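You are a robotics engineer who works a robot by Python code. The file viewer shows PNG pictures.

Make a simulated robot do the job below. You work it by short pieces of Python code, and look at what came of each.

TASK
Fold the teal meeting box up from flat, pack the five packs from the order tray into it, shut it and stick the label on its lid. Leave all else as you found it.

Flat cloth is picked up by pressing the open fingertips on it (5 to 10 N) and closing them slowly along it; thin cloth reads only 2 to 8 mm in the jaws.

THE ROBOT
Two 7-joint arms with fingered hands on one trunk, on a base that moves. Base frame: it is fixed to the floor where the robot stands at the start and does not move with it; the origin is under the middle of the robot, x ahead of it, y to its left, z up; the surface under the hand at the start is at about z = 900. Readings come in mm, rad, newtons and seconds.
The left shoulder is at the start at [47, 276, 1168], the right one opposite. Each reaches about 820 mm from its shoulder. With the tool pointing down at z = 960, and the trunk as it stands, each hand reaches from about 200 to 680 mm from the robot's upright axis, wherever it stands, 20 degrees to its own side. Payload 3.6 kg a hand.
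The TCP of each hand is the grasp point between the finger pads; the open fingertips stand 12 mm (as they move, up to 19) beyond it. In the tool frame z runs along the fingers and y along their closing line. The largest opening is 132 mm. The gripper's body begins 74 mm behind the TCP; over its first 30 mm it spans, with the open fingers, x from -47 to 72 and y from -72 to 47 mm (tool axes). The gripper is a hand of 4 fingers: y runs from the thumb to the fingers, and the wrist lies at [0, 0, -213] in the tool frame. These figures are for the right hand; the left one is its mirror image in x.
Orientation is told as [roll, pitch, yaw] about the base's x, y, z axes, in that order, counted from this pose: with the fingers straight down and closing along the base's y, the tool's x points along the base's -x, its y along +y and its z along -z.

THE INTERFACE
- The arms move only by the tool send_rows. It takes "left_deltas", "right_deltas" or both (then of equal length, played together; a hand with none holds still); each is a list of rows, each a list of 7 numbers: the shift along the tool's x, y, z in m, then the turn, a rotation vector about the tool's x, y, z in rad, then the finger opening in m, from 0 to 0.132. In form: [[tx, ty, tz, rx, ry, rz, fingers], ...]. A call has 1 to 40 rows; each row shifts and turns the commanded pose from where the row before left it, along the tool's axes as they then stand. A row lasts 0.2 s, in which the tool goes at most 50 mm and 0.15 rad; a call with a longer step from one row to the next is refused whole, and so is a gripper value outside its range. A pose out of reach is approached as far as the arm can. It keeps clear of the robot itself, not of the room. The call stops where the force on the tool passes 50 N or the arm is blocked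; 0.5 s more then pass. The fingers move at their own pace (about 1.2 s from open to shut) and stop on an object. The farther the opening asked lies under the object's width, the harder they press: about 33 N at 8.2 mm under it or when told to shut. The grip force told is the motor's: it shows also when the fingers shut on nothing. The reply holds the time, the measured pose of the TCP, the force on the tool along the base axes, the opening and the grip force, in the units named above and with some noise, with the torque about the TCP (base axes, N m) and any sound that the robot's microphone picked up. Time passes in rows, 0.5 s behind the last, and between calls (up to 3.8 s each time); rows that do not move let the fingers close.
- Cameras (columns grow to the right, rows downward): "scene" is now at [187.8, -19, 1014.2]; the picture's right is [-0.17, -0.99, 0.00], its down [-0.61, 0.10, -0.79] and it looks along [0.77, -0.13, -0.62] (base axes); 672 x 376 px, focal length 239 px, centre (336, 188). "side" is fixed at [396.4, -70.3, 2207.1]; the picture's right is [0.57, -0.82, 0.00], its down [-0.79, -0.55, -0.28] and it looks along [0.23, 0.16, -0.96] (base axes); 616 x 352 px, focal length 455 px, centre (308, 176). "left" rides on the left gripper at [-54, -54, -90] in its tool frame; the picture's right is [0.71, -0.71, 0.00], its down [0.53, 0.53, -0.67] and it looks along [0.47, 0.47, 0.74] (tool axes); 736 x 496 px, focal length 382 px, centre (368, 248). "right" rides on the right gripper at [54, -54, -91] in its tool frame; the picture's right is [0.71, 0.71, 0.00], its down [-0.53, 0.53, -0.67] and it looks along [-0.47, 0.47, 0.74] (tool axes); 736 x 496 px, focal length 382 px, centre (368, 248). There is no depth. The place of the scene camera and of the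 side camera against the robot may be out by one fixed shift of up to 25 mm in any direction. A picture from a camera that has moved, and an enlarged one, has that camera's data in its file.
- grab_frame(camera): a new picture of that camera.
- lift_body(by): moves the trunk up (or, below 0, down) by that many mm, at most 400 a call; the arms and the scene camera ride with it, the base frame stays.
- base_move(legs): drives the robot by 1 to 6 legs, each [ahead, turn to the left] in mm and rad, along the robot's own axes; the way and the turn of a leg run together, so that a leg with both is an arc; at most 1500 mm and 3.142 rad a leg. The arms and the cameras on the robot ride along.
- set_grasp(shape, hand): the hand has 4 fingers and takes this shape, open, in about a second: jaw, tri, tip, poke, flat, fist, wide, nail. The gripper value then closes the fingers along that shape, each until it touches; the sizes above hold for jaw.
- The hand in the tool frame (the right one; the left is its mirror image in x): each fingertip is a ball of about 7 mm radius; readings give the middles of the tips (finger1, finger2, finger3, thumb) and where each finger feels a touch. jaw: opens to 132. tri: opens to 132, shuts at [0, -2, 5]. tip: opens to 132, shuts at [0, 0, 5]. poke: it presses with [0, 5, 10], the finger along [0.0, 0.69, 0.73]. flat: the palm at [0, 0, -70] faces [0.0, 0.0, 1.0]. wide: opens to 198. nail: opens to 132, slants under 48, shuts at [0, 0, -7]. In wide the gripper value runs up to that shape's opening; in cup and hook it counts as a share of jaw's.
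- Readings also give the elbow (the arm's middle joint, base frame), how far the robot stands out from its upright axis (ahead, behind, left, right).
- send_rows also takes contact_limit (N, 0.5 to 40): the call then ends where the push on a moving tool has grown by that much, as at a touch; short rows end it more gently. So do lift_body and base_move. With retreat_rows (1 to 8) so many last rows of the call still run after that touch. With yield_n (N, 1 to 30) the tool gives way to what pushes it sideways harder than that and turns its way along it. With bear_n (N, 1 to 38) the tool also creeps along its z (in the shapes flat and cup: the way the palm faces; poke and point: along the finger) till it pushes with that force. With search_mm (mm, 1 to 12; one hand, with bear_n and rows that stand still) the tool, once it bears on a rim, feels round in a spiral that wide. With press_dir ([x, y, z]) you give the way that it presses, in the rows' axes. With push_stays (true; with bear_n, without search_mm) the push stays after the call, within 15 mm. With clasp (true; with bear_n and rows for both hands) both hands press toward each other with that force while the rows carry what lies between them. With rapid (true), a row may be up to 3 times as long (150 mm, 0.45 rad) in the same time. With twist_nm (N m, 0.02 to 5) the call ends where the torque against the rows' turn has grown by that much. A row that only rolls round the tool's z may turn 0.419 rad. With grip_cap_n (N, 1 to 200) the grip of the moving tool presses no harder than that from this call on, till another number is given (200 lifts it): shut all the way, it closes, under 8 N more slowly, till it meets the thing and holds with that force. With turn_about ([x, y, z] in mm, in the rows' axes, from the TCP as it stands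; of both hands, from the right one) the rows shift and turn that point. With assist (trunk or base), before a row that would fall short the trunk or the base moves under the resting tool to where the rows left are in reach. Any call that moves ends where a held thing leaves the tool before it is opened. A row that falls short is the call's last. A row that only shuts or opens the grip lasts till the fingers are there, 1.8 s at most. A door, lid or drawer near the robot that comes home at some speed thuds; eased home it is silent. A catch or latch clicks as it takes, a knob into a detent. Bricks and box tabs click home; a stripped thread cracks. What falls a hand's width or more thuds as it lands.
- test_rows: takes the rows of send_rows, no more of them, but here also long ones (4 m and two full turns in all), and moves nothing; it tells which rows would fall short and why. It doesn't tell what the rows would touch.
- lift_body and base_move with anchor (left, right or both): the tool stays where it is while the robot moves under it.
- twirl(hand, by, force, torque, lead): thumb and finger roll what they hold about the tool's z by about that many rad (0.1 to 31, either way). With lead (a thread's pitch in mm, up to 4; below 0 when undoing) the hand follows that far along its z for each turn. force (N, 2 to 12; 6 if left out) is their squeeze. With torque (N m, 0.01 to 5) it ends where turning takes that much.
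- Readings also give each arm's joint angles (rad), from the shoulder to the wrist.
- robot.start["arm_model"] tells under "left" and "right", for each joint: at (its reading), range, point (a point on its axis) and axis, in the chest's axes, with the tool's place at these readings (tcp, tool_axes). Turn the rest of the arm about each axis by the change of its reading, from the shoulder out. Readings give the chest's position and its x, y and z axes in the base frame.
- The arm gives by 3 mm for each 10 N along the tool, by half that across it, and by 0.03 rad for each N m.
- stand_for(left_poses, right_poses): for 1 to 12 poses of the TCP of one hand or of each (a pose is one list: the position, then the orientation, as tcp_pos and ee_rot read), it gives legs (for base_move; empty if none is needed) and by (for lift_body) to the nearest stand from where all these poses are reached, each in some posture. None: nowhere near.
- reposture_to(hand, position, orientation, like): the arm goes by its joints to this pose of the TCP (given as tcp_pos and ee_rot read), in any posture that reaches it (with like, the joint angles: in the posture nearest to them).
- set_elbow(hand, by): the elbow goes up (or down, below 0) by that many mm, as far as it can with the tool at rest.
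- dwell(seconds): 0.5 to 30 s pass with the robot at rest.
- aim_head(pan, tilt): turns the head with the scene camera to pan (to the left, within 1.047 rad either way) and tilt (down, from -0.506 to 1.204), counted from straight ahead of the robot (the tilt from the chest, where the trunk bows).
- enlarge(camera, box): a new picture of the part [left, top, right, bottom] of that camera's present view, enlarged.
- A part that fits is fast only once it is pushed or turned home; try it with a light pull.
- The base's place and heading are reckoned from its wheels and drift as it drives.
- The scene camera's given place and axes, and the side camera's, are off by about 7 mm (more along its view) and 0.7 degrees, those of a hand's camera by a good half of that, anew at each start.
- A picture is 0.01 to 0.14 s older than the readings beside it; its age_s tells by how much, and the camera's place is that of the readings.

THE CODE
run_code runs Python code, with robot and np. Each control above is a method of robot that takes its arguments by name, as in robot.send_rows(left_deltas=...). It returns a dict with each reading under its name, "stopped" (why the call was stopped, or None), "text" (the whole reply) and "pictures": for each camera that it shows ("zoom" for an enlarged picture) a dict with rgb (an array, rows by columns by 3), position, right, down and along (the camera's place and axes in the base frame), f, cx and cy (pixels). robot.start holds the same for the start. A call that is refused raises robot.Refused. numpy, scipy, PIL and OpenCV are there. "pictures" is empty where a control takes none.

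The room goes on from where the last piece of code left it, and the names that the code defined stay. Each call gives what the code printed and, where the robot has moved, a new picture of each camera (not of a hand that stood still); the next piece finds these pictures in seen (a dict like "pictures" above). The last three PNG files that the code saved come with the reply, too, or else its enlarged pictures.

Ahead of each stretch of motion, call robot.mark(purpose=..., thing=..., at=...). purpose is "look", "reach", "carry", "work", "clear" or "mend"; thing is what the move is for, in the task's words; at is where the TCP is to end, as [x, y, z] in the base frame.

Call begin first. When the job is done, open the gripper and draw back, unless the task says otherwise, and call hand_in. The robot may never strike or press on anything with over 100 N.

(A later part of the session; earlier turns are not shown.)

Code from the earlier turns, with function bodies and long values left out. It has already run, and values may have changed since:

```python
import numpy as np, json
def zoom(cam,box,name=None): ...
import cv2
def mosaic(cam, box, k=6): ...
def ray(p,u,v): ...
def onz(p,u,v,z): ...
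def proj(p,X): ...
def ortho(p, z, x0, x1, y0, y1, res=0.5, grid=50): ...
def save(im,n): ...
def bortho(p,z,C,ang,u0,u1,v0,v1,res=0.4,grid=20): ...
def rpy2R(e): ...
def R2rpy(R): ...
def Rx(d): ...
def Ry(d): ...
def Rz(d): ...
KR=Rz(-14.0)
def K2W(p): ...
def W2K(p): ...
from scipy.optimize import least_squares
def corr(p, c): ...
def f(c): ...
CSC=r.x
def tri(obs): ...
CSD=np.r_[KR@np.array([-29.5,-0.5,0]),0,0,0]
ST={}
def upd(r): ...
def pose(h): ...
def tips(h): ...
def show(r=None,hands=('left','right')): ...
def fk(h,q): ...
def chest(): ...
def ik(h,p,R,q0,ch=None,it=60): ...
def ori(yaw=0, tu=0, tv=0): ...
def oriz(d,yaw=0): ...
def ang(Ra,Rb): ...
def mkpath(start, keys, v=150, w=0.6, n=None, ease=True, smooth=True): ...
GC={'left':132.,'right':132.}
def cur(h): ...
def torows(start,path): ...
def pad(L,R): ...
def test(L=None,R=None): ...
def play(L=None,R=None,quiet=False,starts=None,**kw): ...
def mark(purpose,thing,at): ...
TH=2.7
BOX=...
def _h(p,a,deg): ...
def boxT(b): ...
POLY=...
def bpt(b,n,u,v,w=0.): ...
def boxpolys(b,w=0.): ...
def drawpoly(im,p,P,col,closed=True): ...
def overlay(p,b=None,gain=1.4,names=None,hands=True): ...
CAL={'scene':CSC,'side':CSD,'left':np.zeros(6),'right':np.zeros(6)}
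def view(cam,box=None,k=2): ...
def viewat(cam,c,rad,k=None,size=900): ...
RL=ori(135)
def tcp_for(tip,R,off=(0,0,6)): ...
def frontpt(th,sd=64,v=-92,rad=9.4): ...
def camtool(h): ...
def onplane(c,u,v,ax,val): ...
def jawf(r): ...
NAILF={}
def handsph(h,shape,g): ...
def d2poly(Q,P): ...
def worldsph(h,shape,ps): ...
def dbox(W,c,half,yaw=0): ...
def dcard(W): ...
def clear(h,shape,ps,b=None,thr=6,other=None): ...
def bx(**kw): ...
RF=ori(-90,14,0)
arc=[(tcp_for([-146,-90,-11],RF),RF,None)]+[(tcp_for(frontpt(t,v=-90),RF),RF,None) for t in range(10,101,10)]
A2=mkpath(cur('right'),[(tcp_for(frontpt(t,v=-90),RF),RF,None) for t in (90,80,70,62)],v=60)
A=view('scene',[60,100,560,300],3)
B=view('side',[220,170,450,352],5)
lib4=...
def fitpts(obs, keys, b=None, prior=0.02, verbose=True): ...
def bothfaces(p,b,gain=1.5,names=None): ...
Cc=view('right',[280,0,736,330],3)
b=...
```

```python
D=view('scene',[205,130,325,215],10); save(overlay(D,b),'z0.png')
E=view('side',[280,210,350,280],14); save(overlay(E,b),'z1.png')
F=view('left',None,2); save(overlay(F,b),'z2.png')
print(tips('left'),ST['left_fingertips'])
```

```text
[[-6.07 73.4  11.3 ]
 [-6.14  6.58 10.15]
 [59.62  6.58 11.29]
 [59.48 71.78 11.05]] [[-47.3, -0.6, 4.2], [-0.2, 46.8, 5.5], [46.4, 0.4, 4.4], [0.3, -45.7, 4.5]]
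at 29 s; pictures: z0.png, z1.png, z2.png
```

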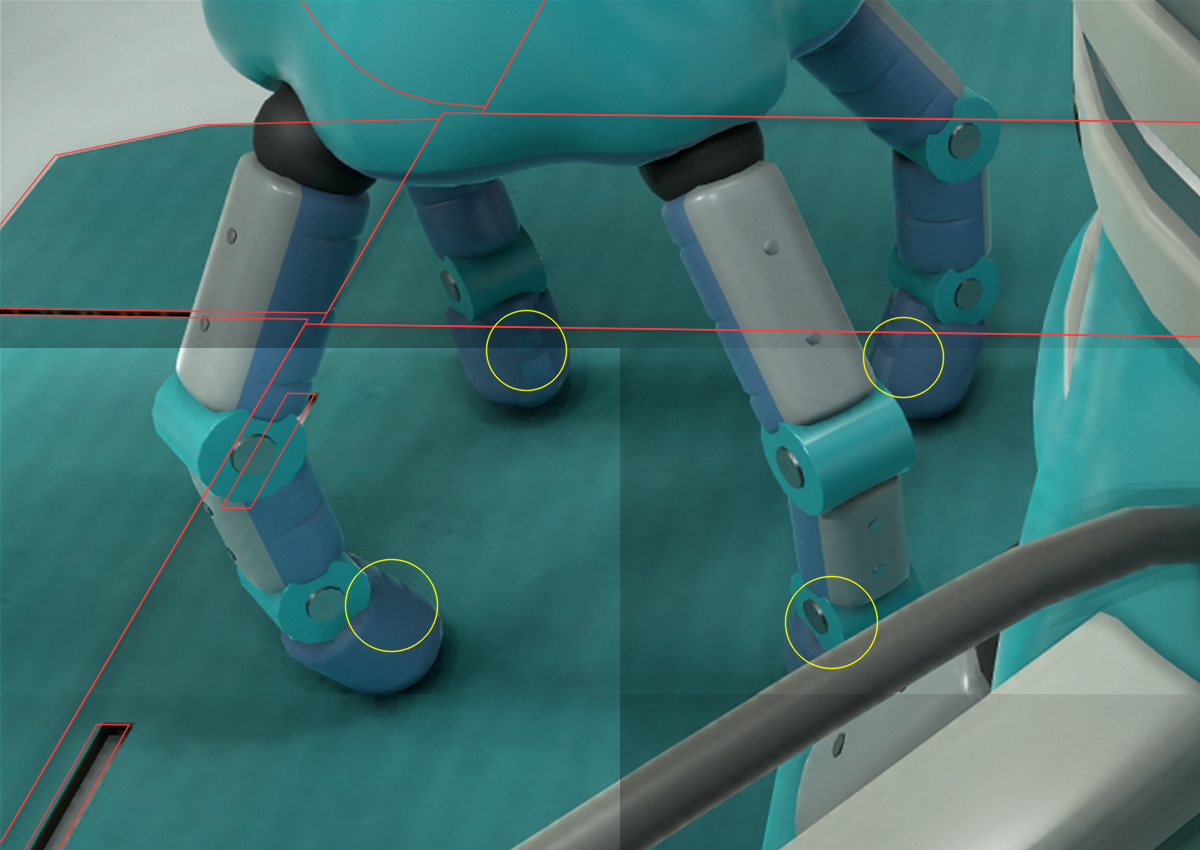

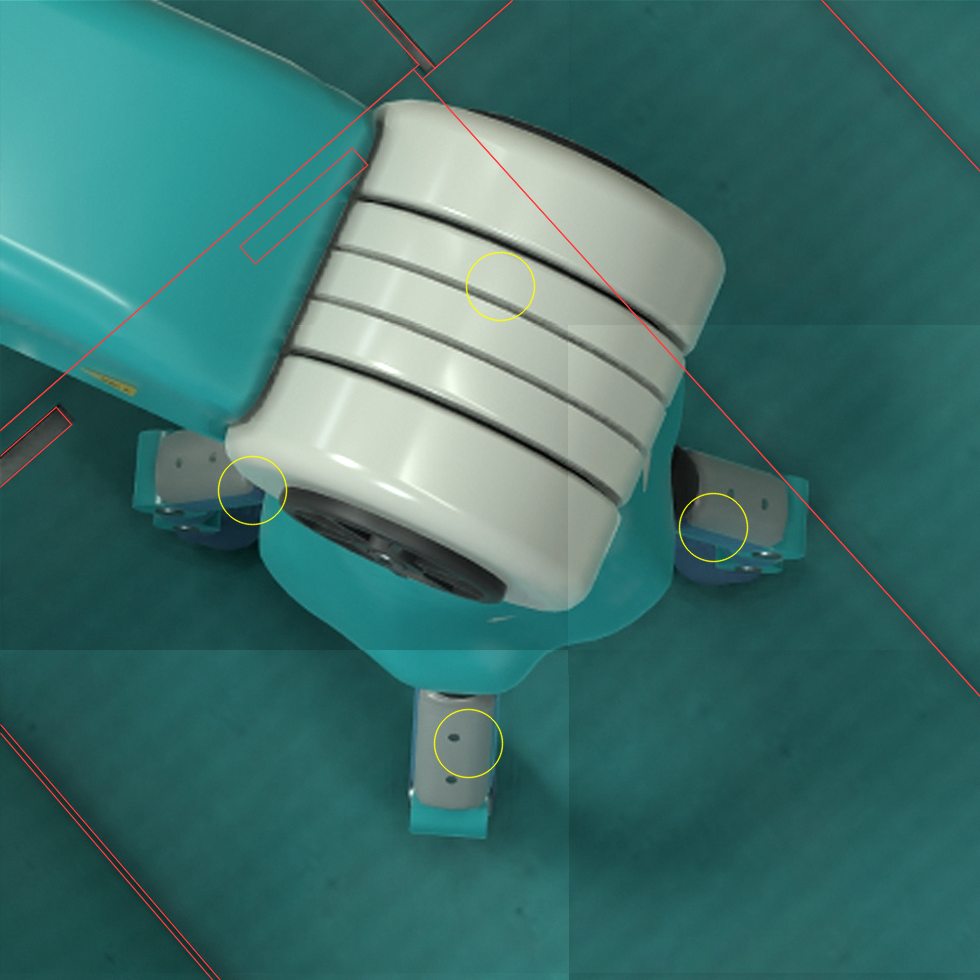

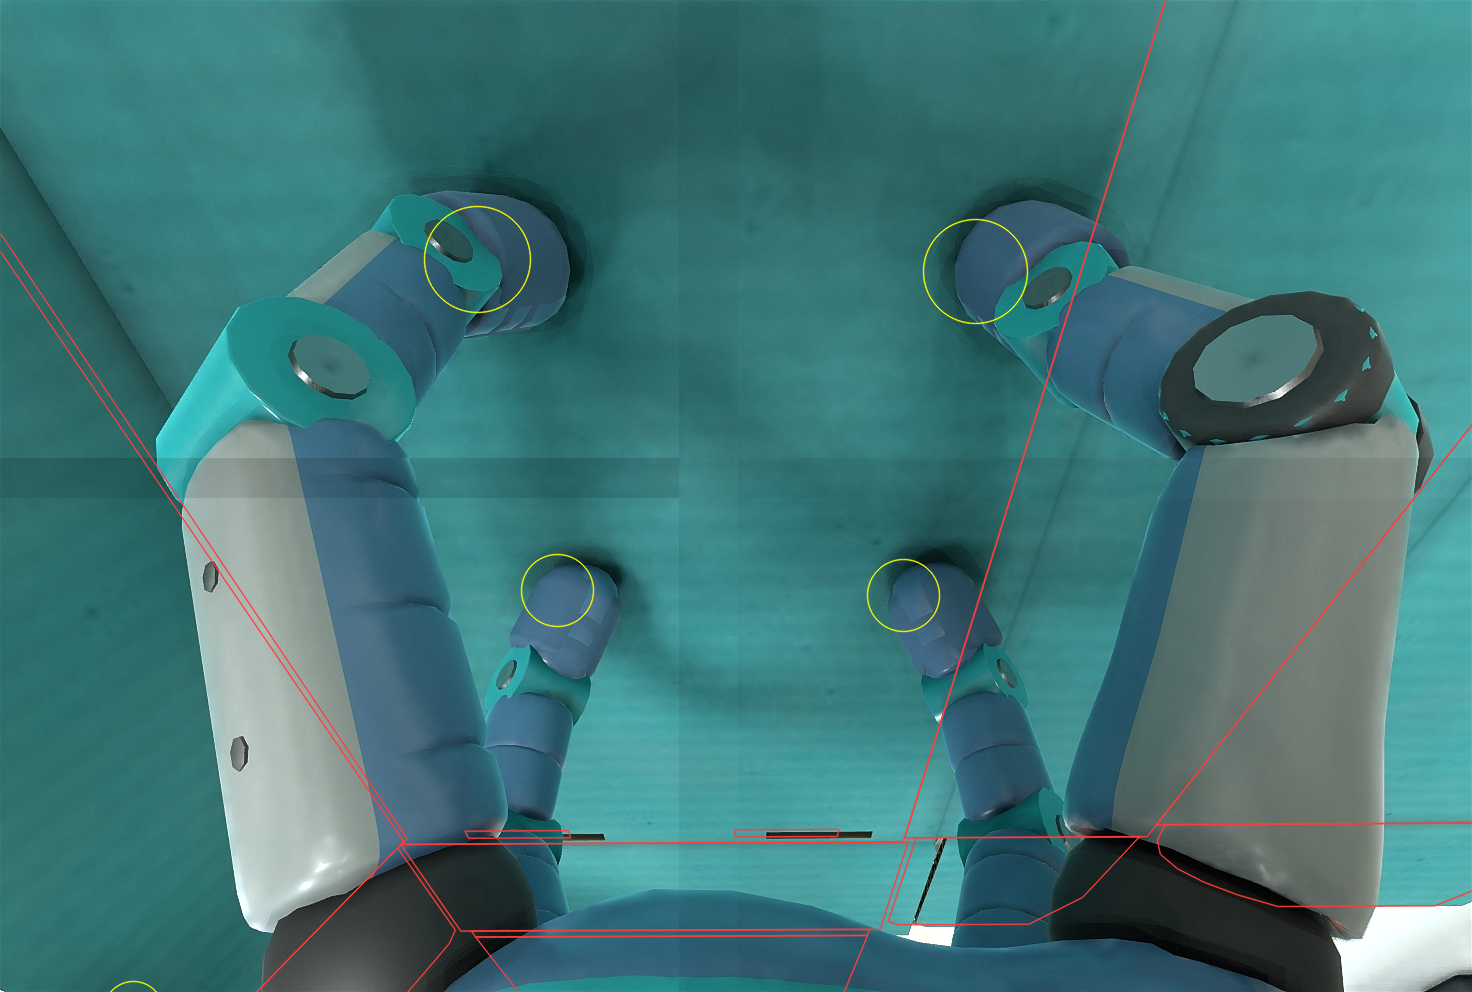

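```python
CAL['scene']=CSC+np.r_[KR@np.array([4.3,0.5,0]),0,0,0]; CAL['side']=CSD+np.r_[KR@np.array([4.3,0,0]),0,0,0]
BOX.update(u=5.9,v=-0.3,yaw=0.7,front=56.3,z=3.3)
_corr=corr
def corr(p,c):
    c=np.array(c,float)
    if len(c)==7:  # shift in the camera's own axes
        A_=np.stack([p['right'],p['down'],p['along']],1); c=np.r_[A_@c[:3],c[3:6]]
    return _corr(p,c)
def fitcam(obs):
    def f(c):
        o=[]
        for p,uv,X,w in obs:
            q=corr(p,np.r_[c,0]); W=K2W(X); d=(W-q['position'])@q['along']; o.append(w*(proj(q,W)-np.array(uv))*d/q['f'])
        return np.r_[np.concatenate(o),c[:3]/6,c[3:]/0.012]
    r=least_squares(f,np.zeros(6)); print(r.x[:3],np.degrees(r.x[3:]),r.fun[:-6].round(1)); return np.r_[r.x,0]
p,R,_=cur('left'); T=[p+R@np.array(t) for t in([-47,0,5],[0,47,5],[47,0,5],[0,-47,5])]
CAL['left']=fitcam([(F,(502,258),T[0],1),(F,(582,597),T[1],1),(F,(925,597),T[2],1),(F,(1022,265),T[3],1),(F,(604,838),bpt(BOX,'floor',-25,-112),1),(F,(766,835),bpt(BOX,'floor',25,-112),1),(F,(872,835),bpt(BOX,'floor',56,-112),1)])
p,R,_=cur('right'); T=[p+R@np.array(t) for t in([18,0,-24.4],[0,18,-24.4],[-18,0,-24.4],[0,0,6])]
CAL['right']=fitcam([(Cc,(408,738),T[0],.5),(Cc,(385,945),T[1],.5),(Cc,(98,945),T[2],.5),(Cc,(243,598),T[3],.5),(Cc,(597,797),bpt(BOX,'floor',25,-112),1),(Cc,(668,838),bpt(BOX,'floor',56,-112),1),(Cc,(1083,106),bpt(BOX,'front',-150,-10.5),1),(Cc,(1057,62),bpt(BOX,'front',-150,-10.5,-TH),1)])
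print(clear('right','poke',cur('right')))
Cc=view('right',[180,0,736,400],2); save(bothfaces(Cc,BOX),'z0.png')
```

```text
[-3.4  -0.66  1.23] [-0.11 -0.4   0.21] [ 0.5  0.7 -0.5 -0.   1.3 -0.2 -0.8 -0.5 -0.9 -0.4  0.4  0.2 -0.3  0.1]
[1.43 5.13 4.15] [ 0.13 -0.49 -0.05] [-0.3 -0.2 -0.2 -0.3  0.4 -0.3  0.2  1.8  0.3 -0.1 -0.6 -0.1 -0.  -0.4  0.3  0.3]
[('f1d', 'front', 4.8), ('thT', 'front', -3.0)]
at 29 s; pictures: z0.png
```

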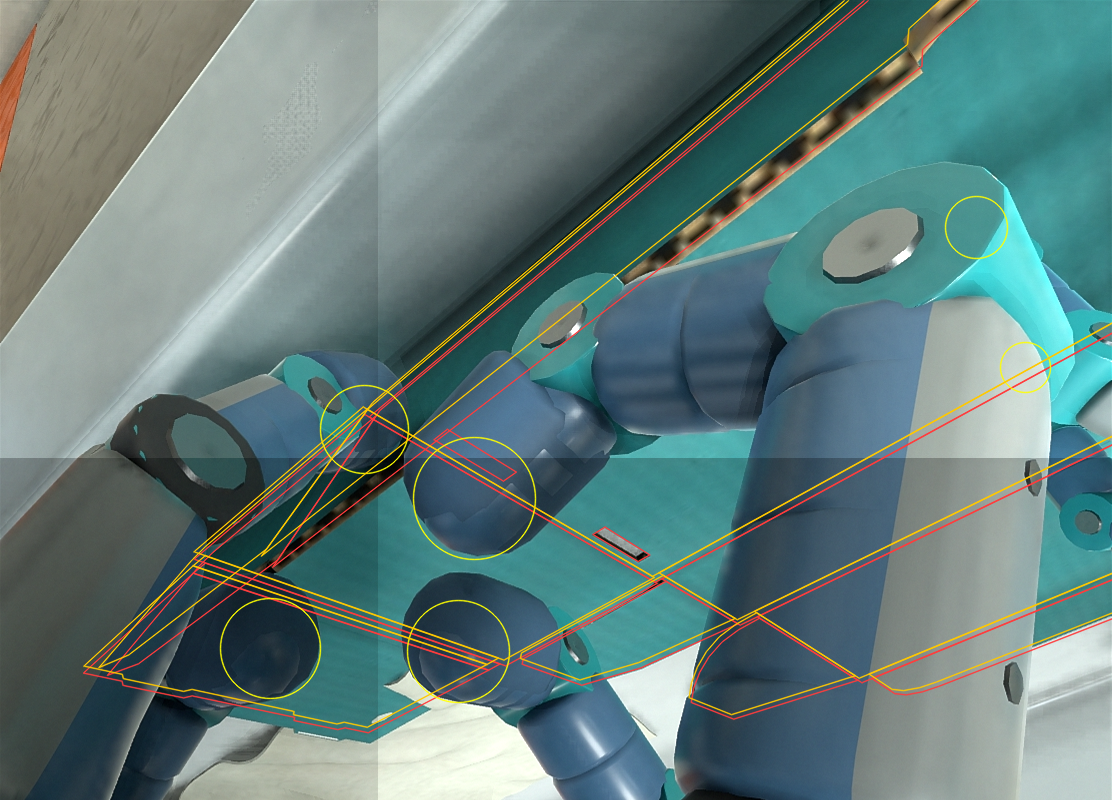

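```python
def frontpt(th,sd=64,v=-90,rad=7.0):
    return bpt(bx(front=th),'front',-76.5-sd,v,-1.35-rad)
A2=mkpath(cur('right'),[(tcp_for(frontpt(t),RF),RF,None) for t in (48,40,33)],v=60)
mark('work','front wall of the teal box',A2[-1][0])
r=play(R=A2+[A2[-1]]*2)
B=view('side',[220,200,400,352],6); save(overlay(B,bx(front=50)),'z1.png')
```

```text
t 29.9 stopped: None
  > left_touch: [[-48.6, 0.6, 12.7], [-1.1, 48.0, 13.8], [48.5, 0.4, 12.8], -]
  > right joints allow a turn about the tool's z of: [1.571, -4.538]
R p [-130.2  -91.9   38.1] z [ 0.24 -0.   -0.97] y [0.97 0.   0.24] F [ 0.8 -0.6  0.2] g 0.2 0.0 poke q [ 0.97  0.25 -1.39  1.97  0.73 -1.74  1.81] elb [-128. -377.  230.]
   tips [[-137.0, -73.0, 64.4], [-118.7, -92.2, 69.9], [-135.8, -110.8, 64.9], [-128.7, -92.2, 33.7]]
at 30 s; pictures: scene, right, side, z1.png
```

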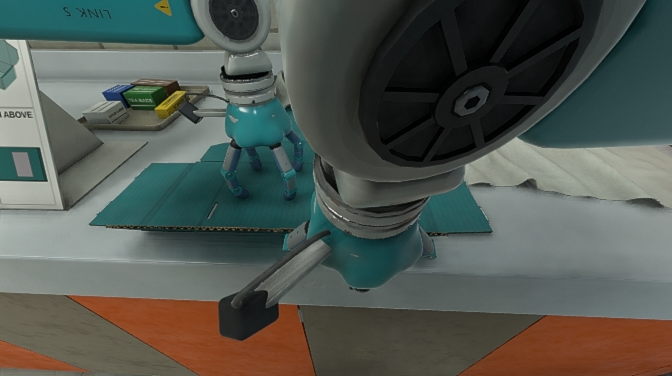

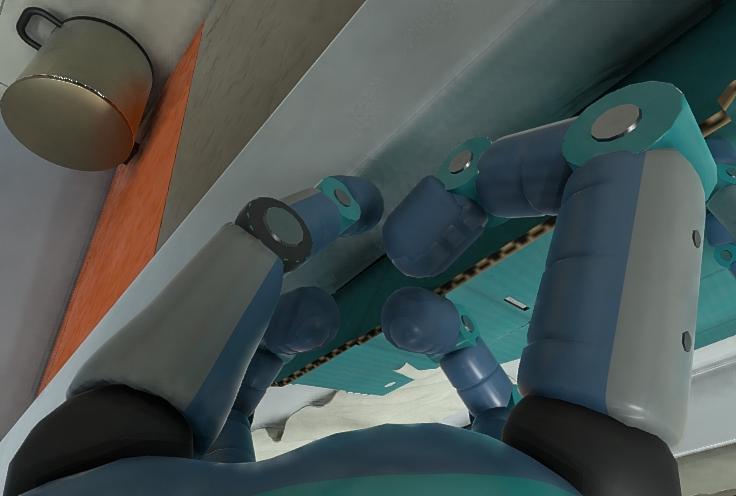

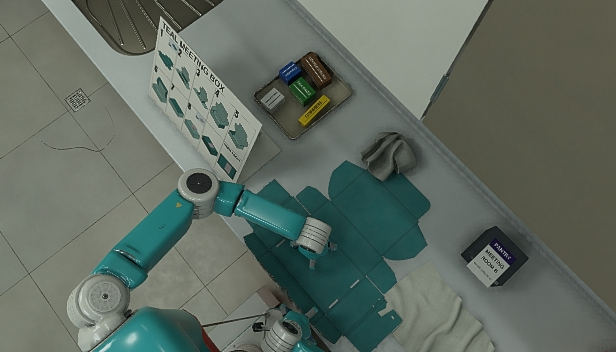

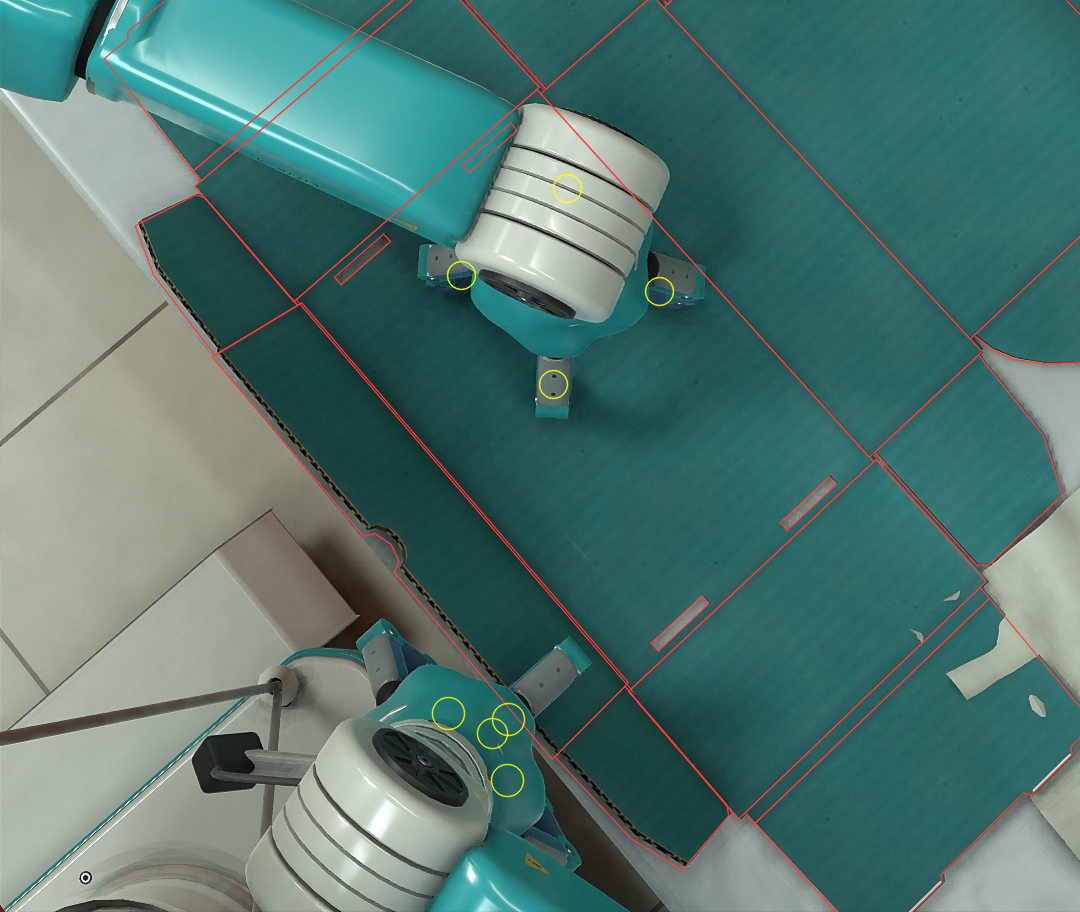

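```python
Lp=(np.array([42,42,18.]),RL,80)
print(clear('left','jaw',(Lp[0]-[0,0,2],RL,80),bx(front=134)))
print(clear('right','poke',(tcp_for(frontpt(134),RF),RF,0),bx(front=134),other=('left','jaw',Lp)))
mark('work','front wall of the teal box',tcp_for(frontpt(134),RF))
L=mkpath(cur('left'),[([28,40,23],RL,80),([40,42,23],RL,80),(Lp[0],RL,80)],v=50)
Rp=mkpath(cur('right'),[(tcp_for(frontpt(t),RF),RF,None) for t in (42,52)],n=len(L))
play(L,Rp,quiet=True)
play([L[-1]]*4,bear_n=20,push_stays=True,quiet=True)
A2=mkpath(cur('right'),[(tcp_for(frontpt(t),RF),RF,None) for t in (64,76,88,100,112,124,134)],v=55)
r=play(R=A2+[A2[-1]]*3)
B0=view('side',[220,200,400,352],4); save(overlay(B0,bx(front=134)),'z0.png')
A2=mkpath(cur('right'),[(tcp_for(frontpt(t),RF),RF,None) for t in (120,105,90,74)],v=80)
r=play(R=A2+[A2[-1]]*1)
B=view('side',[220,200,400,352],6); save(overlay(B,bx(front=90)),'z1.png')
A=view('scene',[60,100,560,300],3); save(overlay(A,bx(front=90)),'z2.png')
```

```text
[('f1T', 'floor', -0.6), ('f2T', 'floor', -0.6), ('f3T', 'floor', -0.6), ('thT', 'floor', -0.6), ('f3T', 'back', 2.1), ('thT', 'back', 1.6), ('f1T', 'counter', 2.2), ('f2T', 'counter', 2.2), ('f3T', 'counter', 2.2), ('thT', 'counter', 2.2)]
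[('thT', 'front', -2.7)]
t 35.3 stopped: None
  > left_touch: [[-45.7, -0.5, 13.1], [0.1, 45.9, 13.4], [49.9, -0.1, 12.6], -]
  > right_touch: [-, -, -, [2.4, -0.6, 12.7]]
  > right joints allow a turn about the tool's z of: [2.094, -4.887]
R p [-32.8 -91.8  61. ] z [ 0.24  0.   -0.97] y [0.97 0.   0.24] F [-4.3 -0.9  1.2] g 0.2 0.0 poke q [ 1.07  0.29 -1.25  1.73  0.86 -1.63  1.56] elb [-105. -379.  263.]
   tips [[-39.5, -72.9, 87.4], [-21.1, -92.0, 92.8], [-38.1, -110.7, 87.8], [-31.3, -92.1, 56.6]]
t 37.2 stopped: None
  > left_touch: [[-47.2, 0.0, 12.9], [0.5, 49.7, 12.9], [47.9, -0.8, 12.8], -]
  > right joints allow a turn about the tool's z of: [1.571, -5.236]
R p [-93.7 -92.1  64.5] z [ 0.24  0.   -0.97] y [ 0.97 -0.01  0.24] F [-1.5 -0.1 -0.7] g 0.2 0.0 poke q [ 1.04  0.27 -1.3   1.93  0.82 -1.74  1.74] elb [-111. -376.  254.]
   tips [[-100.5, -73.3, 90.9], [-82.2, -92.6, 96.4], [-99.4, -111.1, 91.2], [-92.2, -92.4, 60.1]]
at 37 s; pictures: scene, right, left, side, z0.png, z1.png, z2.png
```

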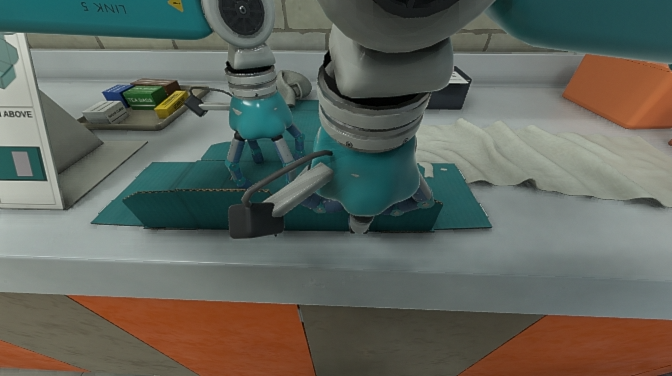

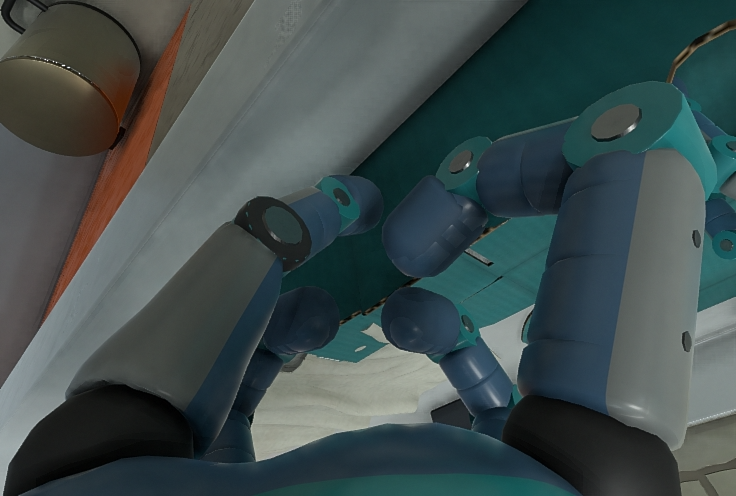

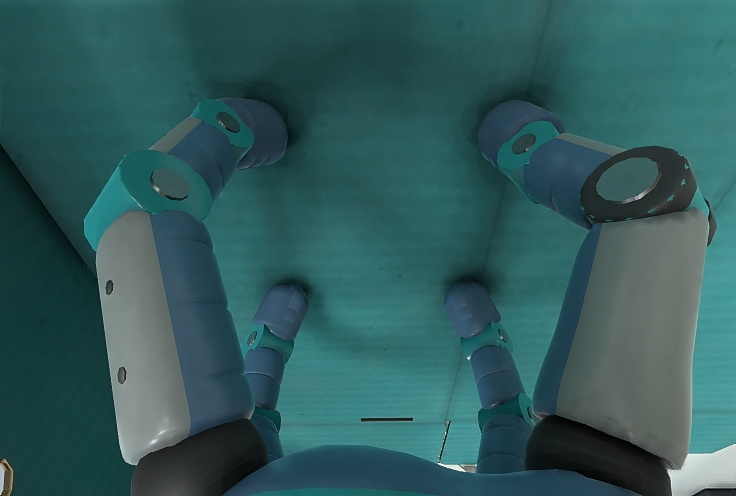

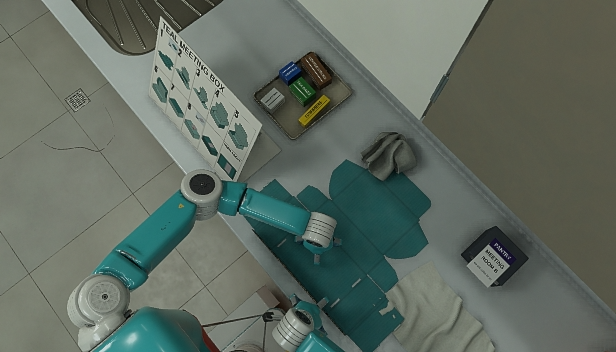

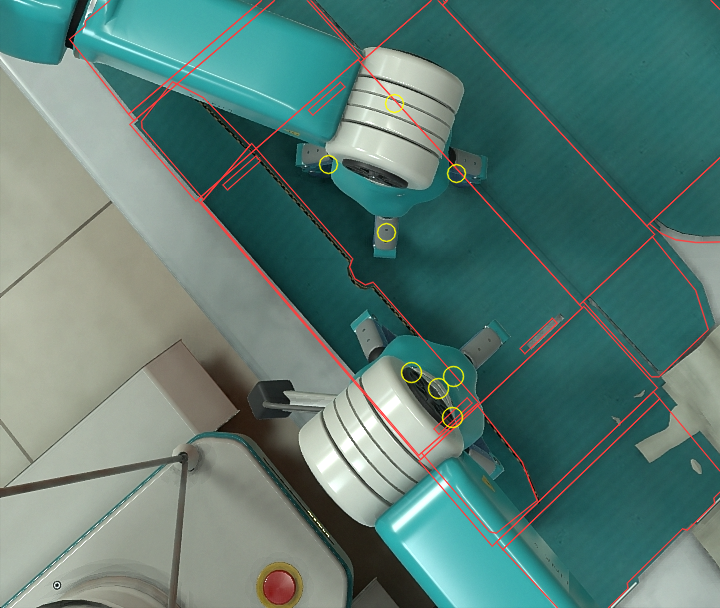

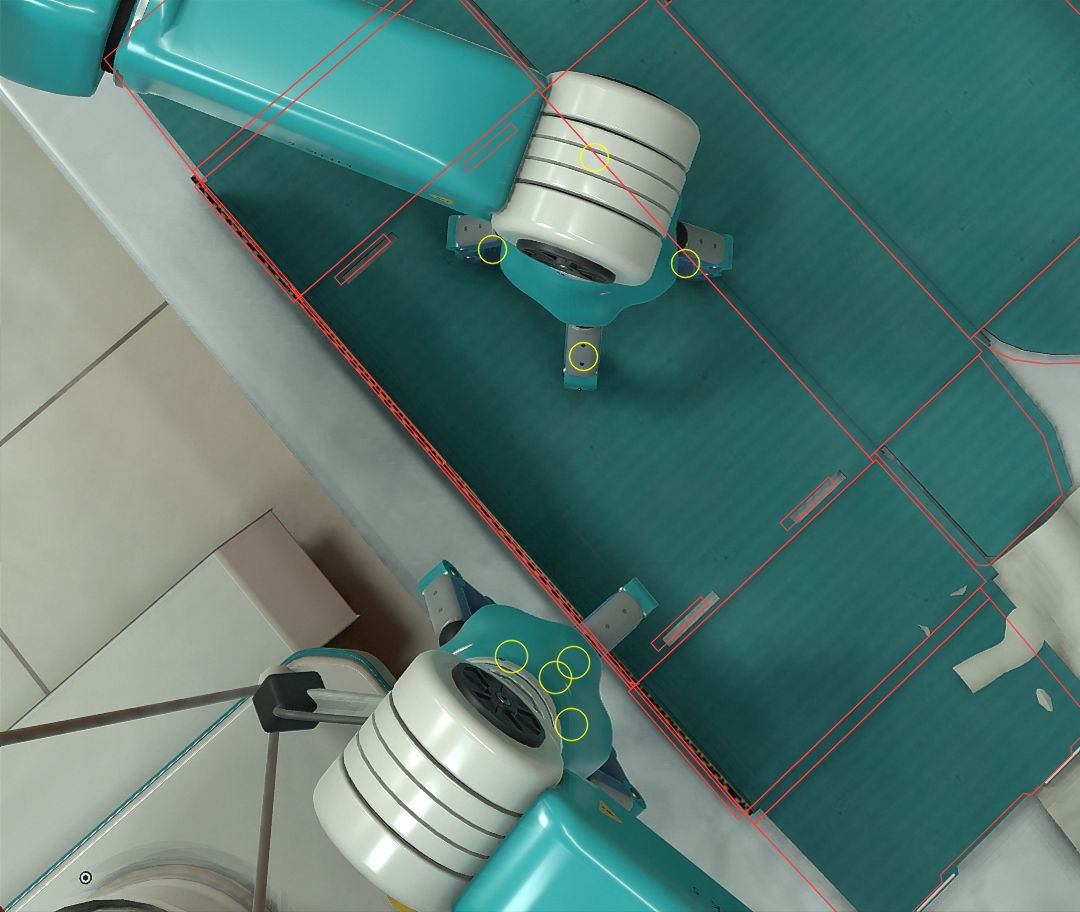

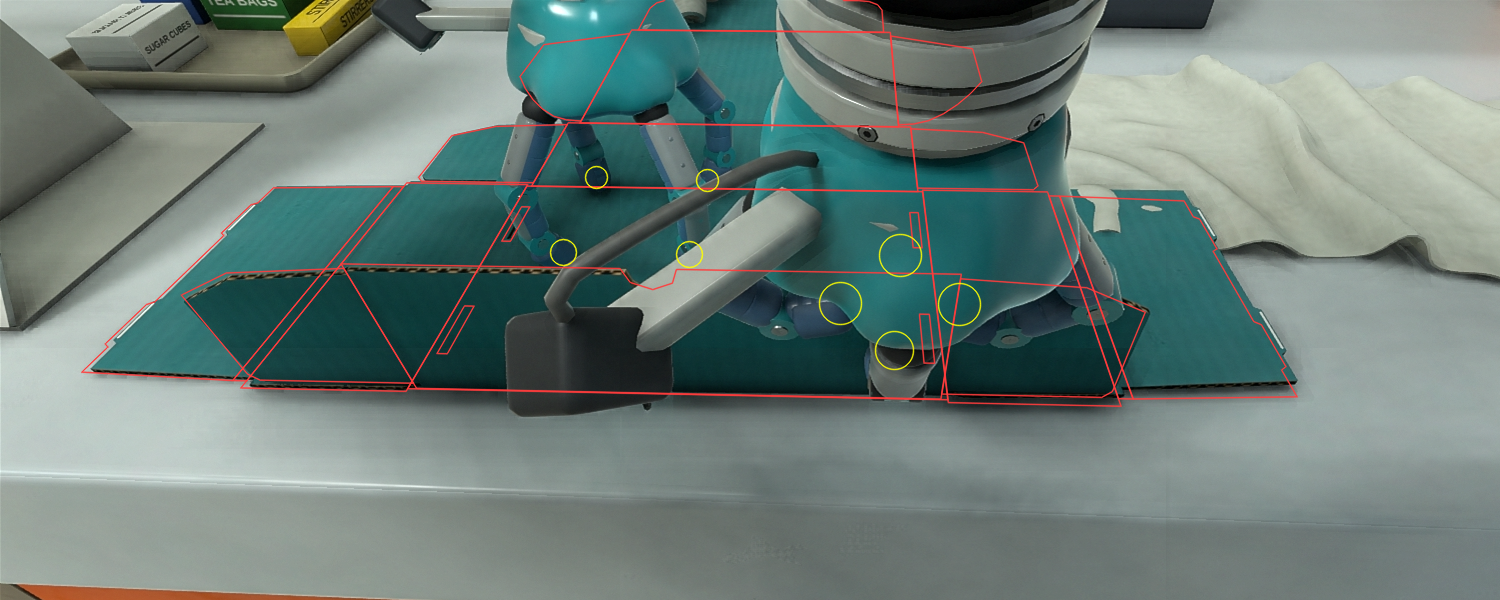

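```python
lib5=r'''
SLOTS=[[(a*25,sg*109.5),(a*56,sg*109.5),(a*56,sg*114.3),(a*25,sg*114.3)] for a in(1,-1) for sg in(1,-1)]
def _samples():
    S=[]
    def add(n,P,skip,flip=False,step=5):
        P=np.array(P,float); area=np.sum(P[:,0]*np.roll(P[:,1],-1)-P[:,1]*np.roll(P[:,0],-1))
        for i in range(len(P)):
            if i in skip: continue
            a,b=P[i],P[(i+1)%len(P)]; l=np.linalg.norm(b-a)
            if l<3: continue
            t=(b-a)/l; nn=np.array([t[1],-t[0]])*np.sign(area)*(-1 if flip else 1); k=max(1,int(l/step))
            for j in range(k): S.append((n,a+(b-a)*(j+.5)/k,t,nn))
    for n,P in POLY.items():
        m=len(P)
        if n=='floor': continue
        if n=='front': add(n,P,(0,m-2,m-1))
        elif n in('back','lid') or n[0]=='p': continue
        elif n[0]=='s': add(n,P,(1,3))
        else: add(n,P,(m-1,))
    for P in SLOTS: add('floor',P,(),True,4)
    return S
SAMP=_samples()
SN=np.array([x[0] for x in SAMP]); SP=np.array([x[1] for x in SAMP]); STn=np.array([x[2] for x in SAMP]); SNn=np.array([x[3] for x in SAMP])
def robotsph():
    Cs=[];Rs=[]
    cp,cR=chest()
    for h in('left','right'):
        W,Rr,N=worldsph(h,ST[h+'_shape'],(pose(h)[0],pose(h)[1],ST[h+'_grip_width'])); Cs.append(W);Rs.append(Rr+3)
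        pts=fk(h,ST[h+'_joint angles'])[2]@cR.T+cp
        for a,b in((pts[5],pts[3]),(pts[3],pts[1])):
            Cs.append(np.linspace(a,b,12)); Rs.append(np.full(12,58.))
    return np.vstack(Cs),np.concatenate(Rs)
def _world(b,face):
    o=boxT(b); X=np.zeros((len(SP),3));T=X.copy();Nn=X.copy();Z=X.copy()
    for n in set(SN):
        m=SN==n; M=o[n]; X[m]=np.c_[SP[m],face[m]]@M[:3,:3].T+M[:3,3]; T[m]=STn[m]@M[:3,:2].T; Nn[m]=SNn[m]@M[:3,:2].T; Z[m]=M[:3,2]
    return X,T,Nn,Z
def autofit(views,keys,b=None,ranges=(12,7,4,2.5),verbose=True,prior=0.02):
    from scipy.ndimage import map_coordinates
    b=dict(b or BOX); C,Rr=robotsph(); x00=np.array([b[k] for k in keys],float)
    TL=[]
    for p in views:
        im=cv2.GaussianBlur(p['rgb'].astype(np.float32),(0,0),0.8); TL.append((im[...,1]-im[...,0])/(im[...,1]+im[...,0]+12))
    for rg in ranges:
        data=[]
        for p,tl in zip(views,TL):
            cam=W2K(p['position']); X,T,Nn,Z=_world(b,np.zeros(len(SP))); cs=((cam-X)*Z).sum(1)/np.linalg.norm(cam-X,axis=1)
            face=np.where(cs>0,0,-TH); X,T,Nn,Z=_world(b,face); D=X-cam; Ln=np.linalg.norm(D,axis=1); Dn=D/Ln[:,None]
            ok=np.abs(cs)>0.12
            tt=(C-cam)@Dn.T; d2=((C-cam)**2).sum(1)[:,None]-tt**2; ok&=~((d2<Rr[:,None]**2)&(tt<Ln+5)&(tt>0)).any(0)
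            for n,M in boxT(b).items():
                c0=(cam-M[:3,3])@M[:3,:3]; dd=Dn@M[:3,:3]; t=-(c0[2]+TH/2)/np.where(np.abs(dd[:,2])<1e-6,1e-6,dd[:,2]); hit=(t>0)&(t<Ln-6)&(SN!=n)
                ok&=~(hit&(d2poly(c0[:2]+dd[:,:2]*t[:,None],POLY[n])<1.0))
            dep=(K2W(X)-p['position'])@p['along']; ok&=dep>20
            uv=proj(p,K2W(X)); t2=proj(p,K2W(X+T))-uv; n2=np.stack([t2[:,1],-t2[:,0]],1); n2/=np.linalg.norm(n2,axis=1)[:,None]+1e-9
            n2*=np.sign(((proj(p,K2W(X+Nn))-uv)*n2).sum(1))[:,None]; sc=p['f']/np.abs(dep)
            H,W=tl.shape; ok&=(uv[:,0]>3)&(uv[:,0]<W-3)&(uv[:,1]>3)&(uv[:,1]<H-3)
            ss=np.arange(-rg-1,rg+1.01,0.25); P=uv[:,None]+n2[:,None]*(ss[None,:,None]*sc[:,None,None])
            pr=map_coordinates(tl,[P[...,1]-.5,P[...,0]-.5],order=1,mode='nearest'); g=pr[:,:-6]-pr[:,6:]; sm=ss[3:-3]
            gw=g*(1-0.4*np.abs(sm)/rg); j=gw.argmax(1); gm=g[np.arange(len(j)),j]; ok&=gm>0.13
            data.append((p,face,ok,uv+n2*(sm[j]*sc)[:,None],n2,sc))
        def f(x):
            bb=dict(b); bb.update(zip(keys,x)); o=[]
            for p,face,ok,tg,n2,sc in data:
                X=_world(bb,face)[0][ok]; o.append(((proj(p,K2W(X))-tg[ok])*n2[ok]).sum(1)/sc[ok])
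            return np.r_[np.concatenate(o),prior*(x-x00)]
        r=least_squares(f,np.array([b[k] for k in keys],float),loss='cauchy',f_scale=max(0.7,rg/5)); b.update(zip(keys,[round(float(v),1) for v in r.x]))
    if verbose:
        sd=np.sqrt(np.diag(np.linalg.pinv(r.jac.T@r.jac)))*2
        print({k:(b[k],round(float(s_),1)) for k,s_ in zip(keys,sd)},'n',len(r.fun),'med',np.median(np.abs(r.fun)).round(2))
    return b
'''
exec(lib5)
B=view('side',[215,140,450,352],4.5)
b=autofit([A,B],['u','v','yaw','front','eFL','eFR'],bx(front=90))
b2=autofit([B0],['u','v','yaw','front'],dict(b,front=130))
BOX.update(b); save(overlay(B,b),'z1.png')
```

```text
{'u': (10.5, 0.2), 'v': (-2.1, 0.2), 'yaw': (1.4, 0.0), 'front': (86.7, 0.6), 'eFL': (-1.4, 1.1), 'eFR': (-1.9, 1.2)} n 527 med 0.21
{'u': (10.5, 0.5), 'v': (-1.6, 0.4), 'yaw': (1.4, 0.2), 'front': (127.6, 0.6)} n 174 med 0.23
at 37 s; pictures: z1.png
```

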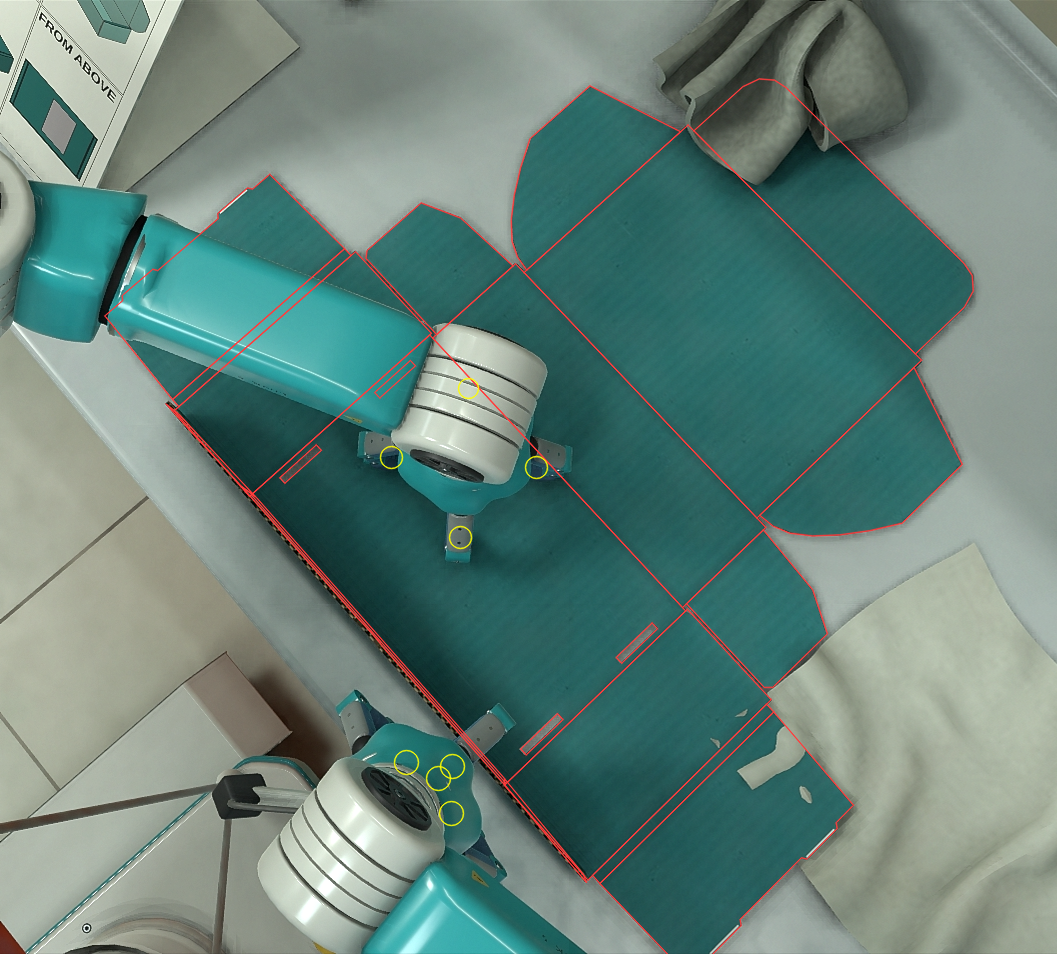

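```python
RN=oriz([0.42,0.2,-1],-65)
Rp=mkpath(cur('right'),[([-100,-110,100],RF,None),([-40,-180,135],None,None),([60,-235,120],RN,None)],v=150)
for q in Rp: print(clear('right','poke',q),end='')
mark('reach','back wall of the teal box',[190,-175,15])
play(R=Rp,quiet=True)
r=robot.set_grasp(shape='nail',hand='right'); GC['right']=132; show(r,['right'])
Rp=mkpath(cur('right'),[([150,-195,75],RN,40)],v=100)
play(R=Rp+[Rp[-1]]); print(ST['right_fingertips'])
```

```text
[][][][][][][][][][]t 40.6 stopped: None
  > left_touch: [[-47.0, 0.6, 12.3], [-1.0, 46.5, 12.0], [47.1, 0.4, 12.8], -]
R p [  61.6 -234.1  119.7] z [ 0.38  0.18 -0.91] y [0.82 0.38 0.42] F [0.  0.4 0.6] g 128.9 0.1 nail q [ 1.1   0.86 -1.2   1.94  0.98 -1.23  0.91] elb [-129. -537.  339.]
   tips [[20.4, -151.6, 124.7], [121.2, -206.4, 143.5], [98.2, -319.1, 124.5], [5.6, -260.5, 83.7]]
t 42.7 stopped: None
  > left_touch: [[-47.6, -0.3, 11.4], [-0.1, 47.8, 13.0], [49.2, -0.4, 13.5], -]
  > right joints allow a turn about the tool's z of: [3.142, -3.84]
R p [ 148.3 -195.5   74.7] z [ 0.38  0.18 -0.91] y [0.82 0.38 0.42] F [-0.2 -0.4 -0.3] g 47.1 0.0 nail q [ 1.14  0.59 -1.23  1.43  1.01 -1.1   0.68] elb [-101. -462.  315.]
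   tips [[103.6, -110.6, 83.5], [166.6, -187.9, 91.2], [184.5, -284.3, 83.7], [124.0, -206.8, 67.9]]
[[95.9, -0.7, -9.6], [-0.7, 24.9, -6.6], [-95.7, -0.3, -10.5], [0.0, -27.2, -5.1]]
at 43 s; pictures: scene, right, side
```

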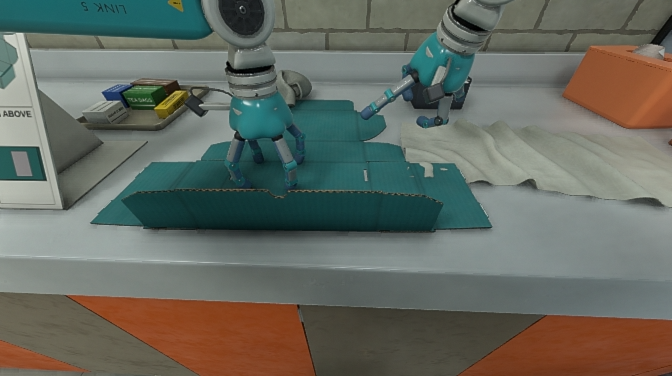

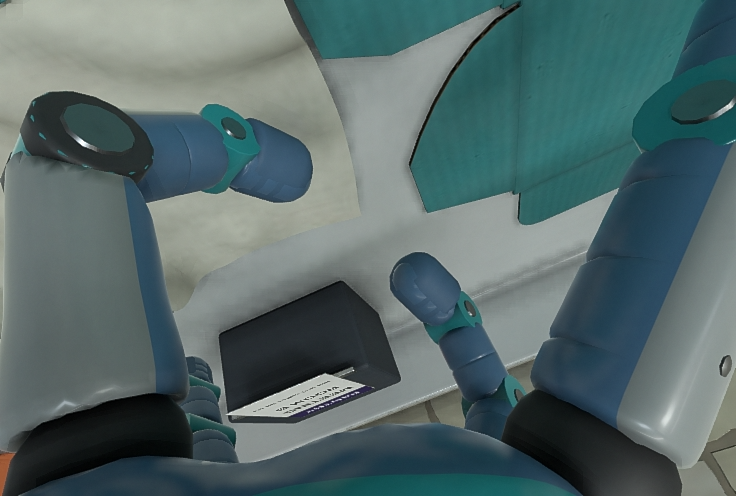

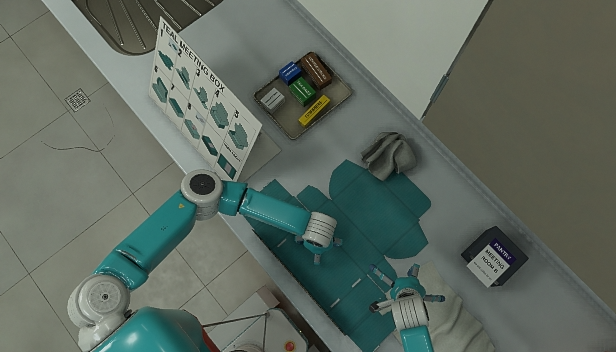

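```python
Cc=view('right',[150,80,500,350],4); save(overlay(Cc,False),'z0.png')
D=view('scene',[395,60,475,140],10); save(overlay(D,False),'z1.png')
c=corr(camtool('right'),CAL['right'])
print(onplane(c,100,128,0,9),onplane(c,233,127,0,8),onplane(c,470,308,0,8),onplane(c,512,400,0,9),onplane(c,703,101,1,-9))
```

```text
[  9.   -58.55 -42.67] [  8.   -44.77 -19.21] [  8.    35.65 -18.45] [  9.    44.18 -44.22] [ 65.56  -9.   -46.66]
at 43 s; pictures: z0.png, z1.png
```

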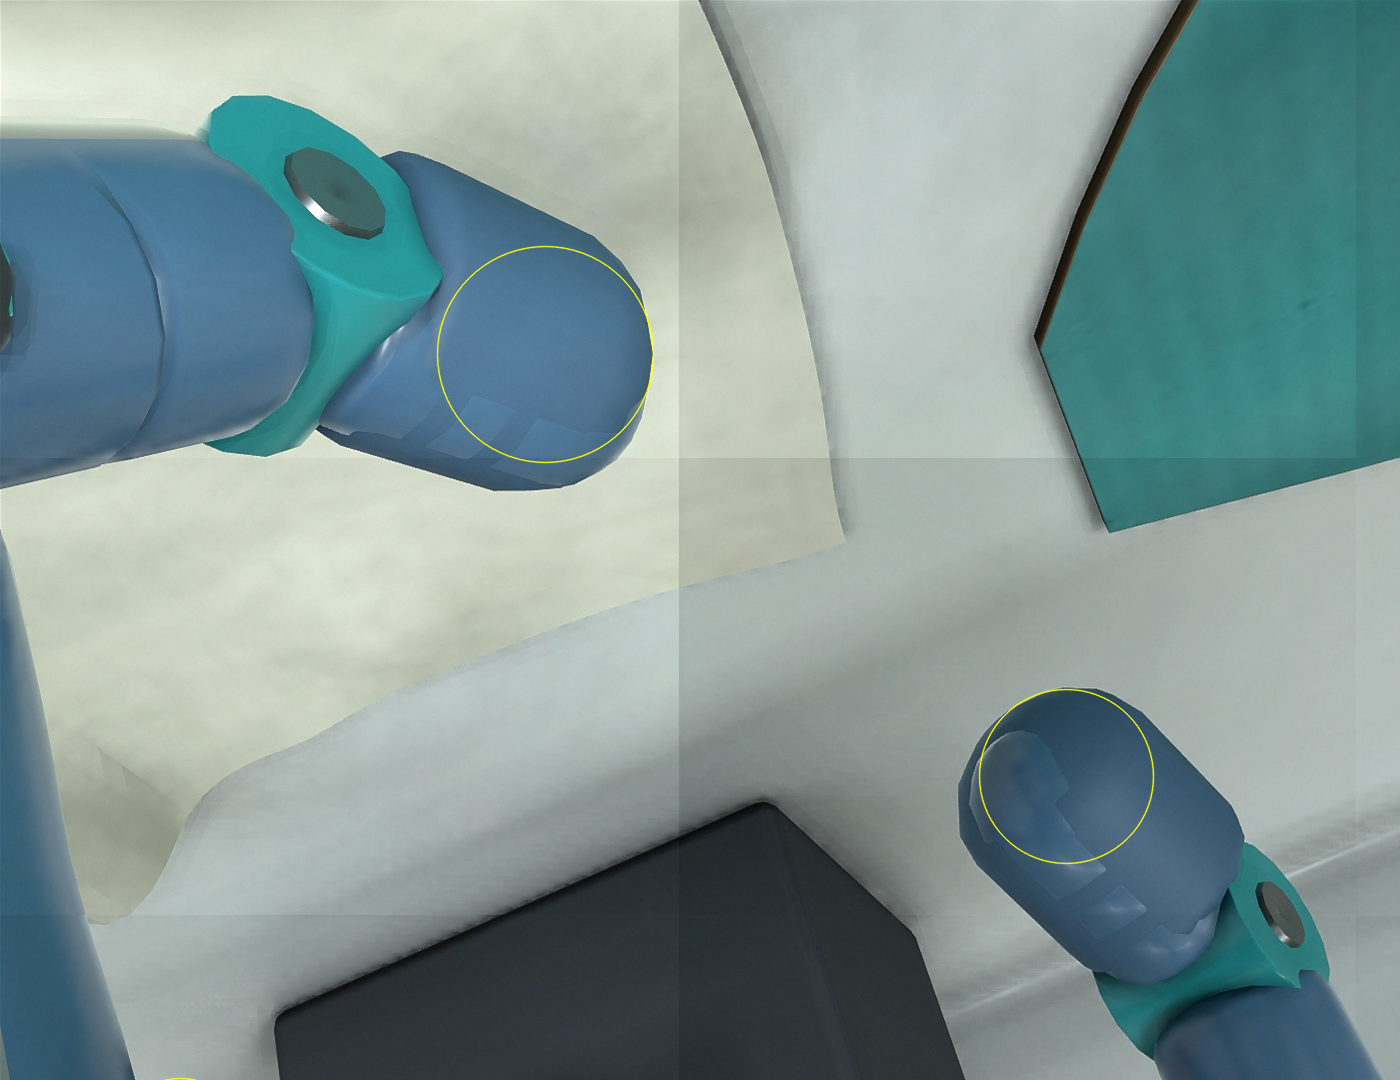

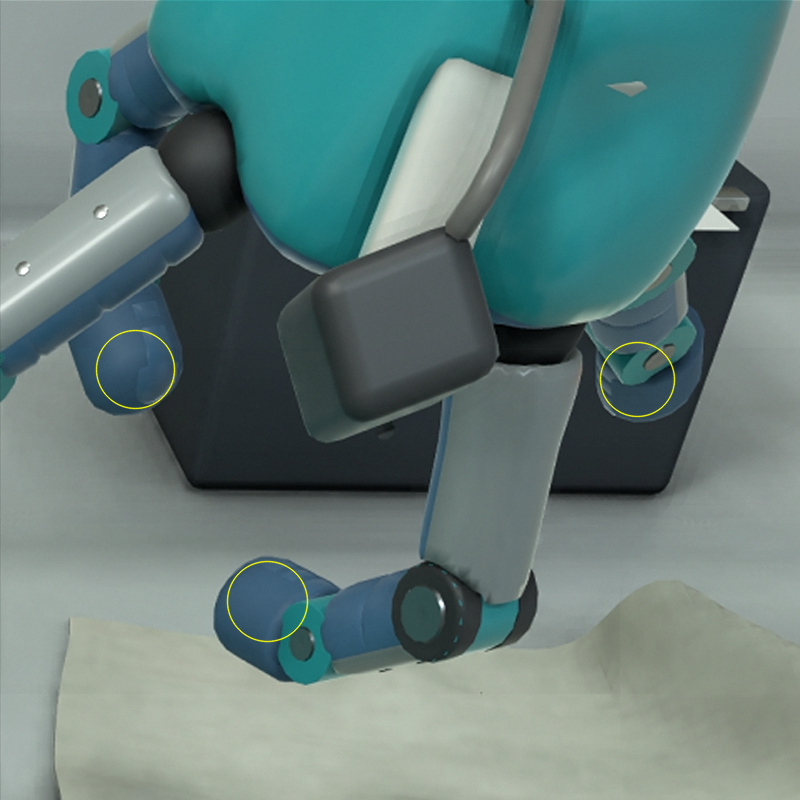

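```python
NAILF['f']=lambda g:[np.array(x,float) for x in([(36,-75),(52,-43),(g/2+17,-19),(g/2+4,-6)] if g<50 else jawf(g/2+7))]
A=view('scene',[60,60,560,320],3)
BOX.update(autofit([A,B],['u','v','yaw','front']))
im=overlay(A)
for u,z in((-117.7,0.5),(-114,0.5)): drawpoly(im,A,[[u,-300,z],[u,300,z]],(0,255,0),False)
save(im[450:780,100:900],'z0.png')
im=overlay(B)
for u,z in((-117.7,0.5),): drawpoly(im,B,[[u,-300,z],[u,300,z]],(0,255,0),False)
save(cv2.resize(im[330:700,0:400],None,fx=2,fy=2),'z1.png')
L=mkpath(cur('left'),[([38,38,26],RL,76),([0,14,24],RL,60),([-22,9,23],RL,60,60),([-114,8,23],RL,60,50)],v=80)
test(L)
```

```text
{'u': (10.4, 0.2), 'v': (-2.1, 0.2), 'yaw': (1.4, 0.0), 'front': (86.3, 0.4)} n 641 med 0.29
TEST every row is in reach
left fingertips at the last pose, as now bent (base frame): [[351.0, 67.0, 907.0], [335.0, 3.0, 907.0], [399.0, -13.0, 907.0], [415.0, 51.0, 908.0]]
at 43 s; pictures: scene, side, z0.png, z1.png
```

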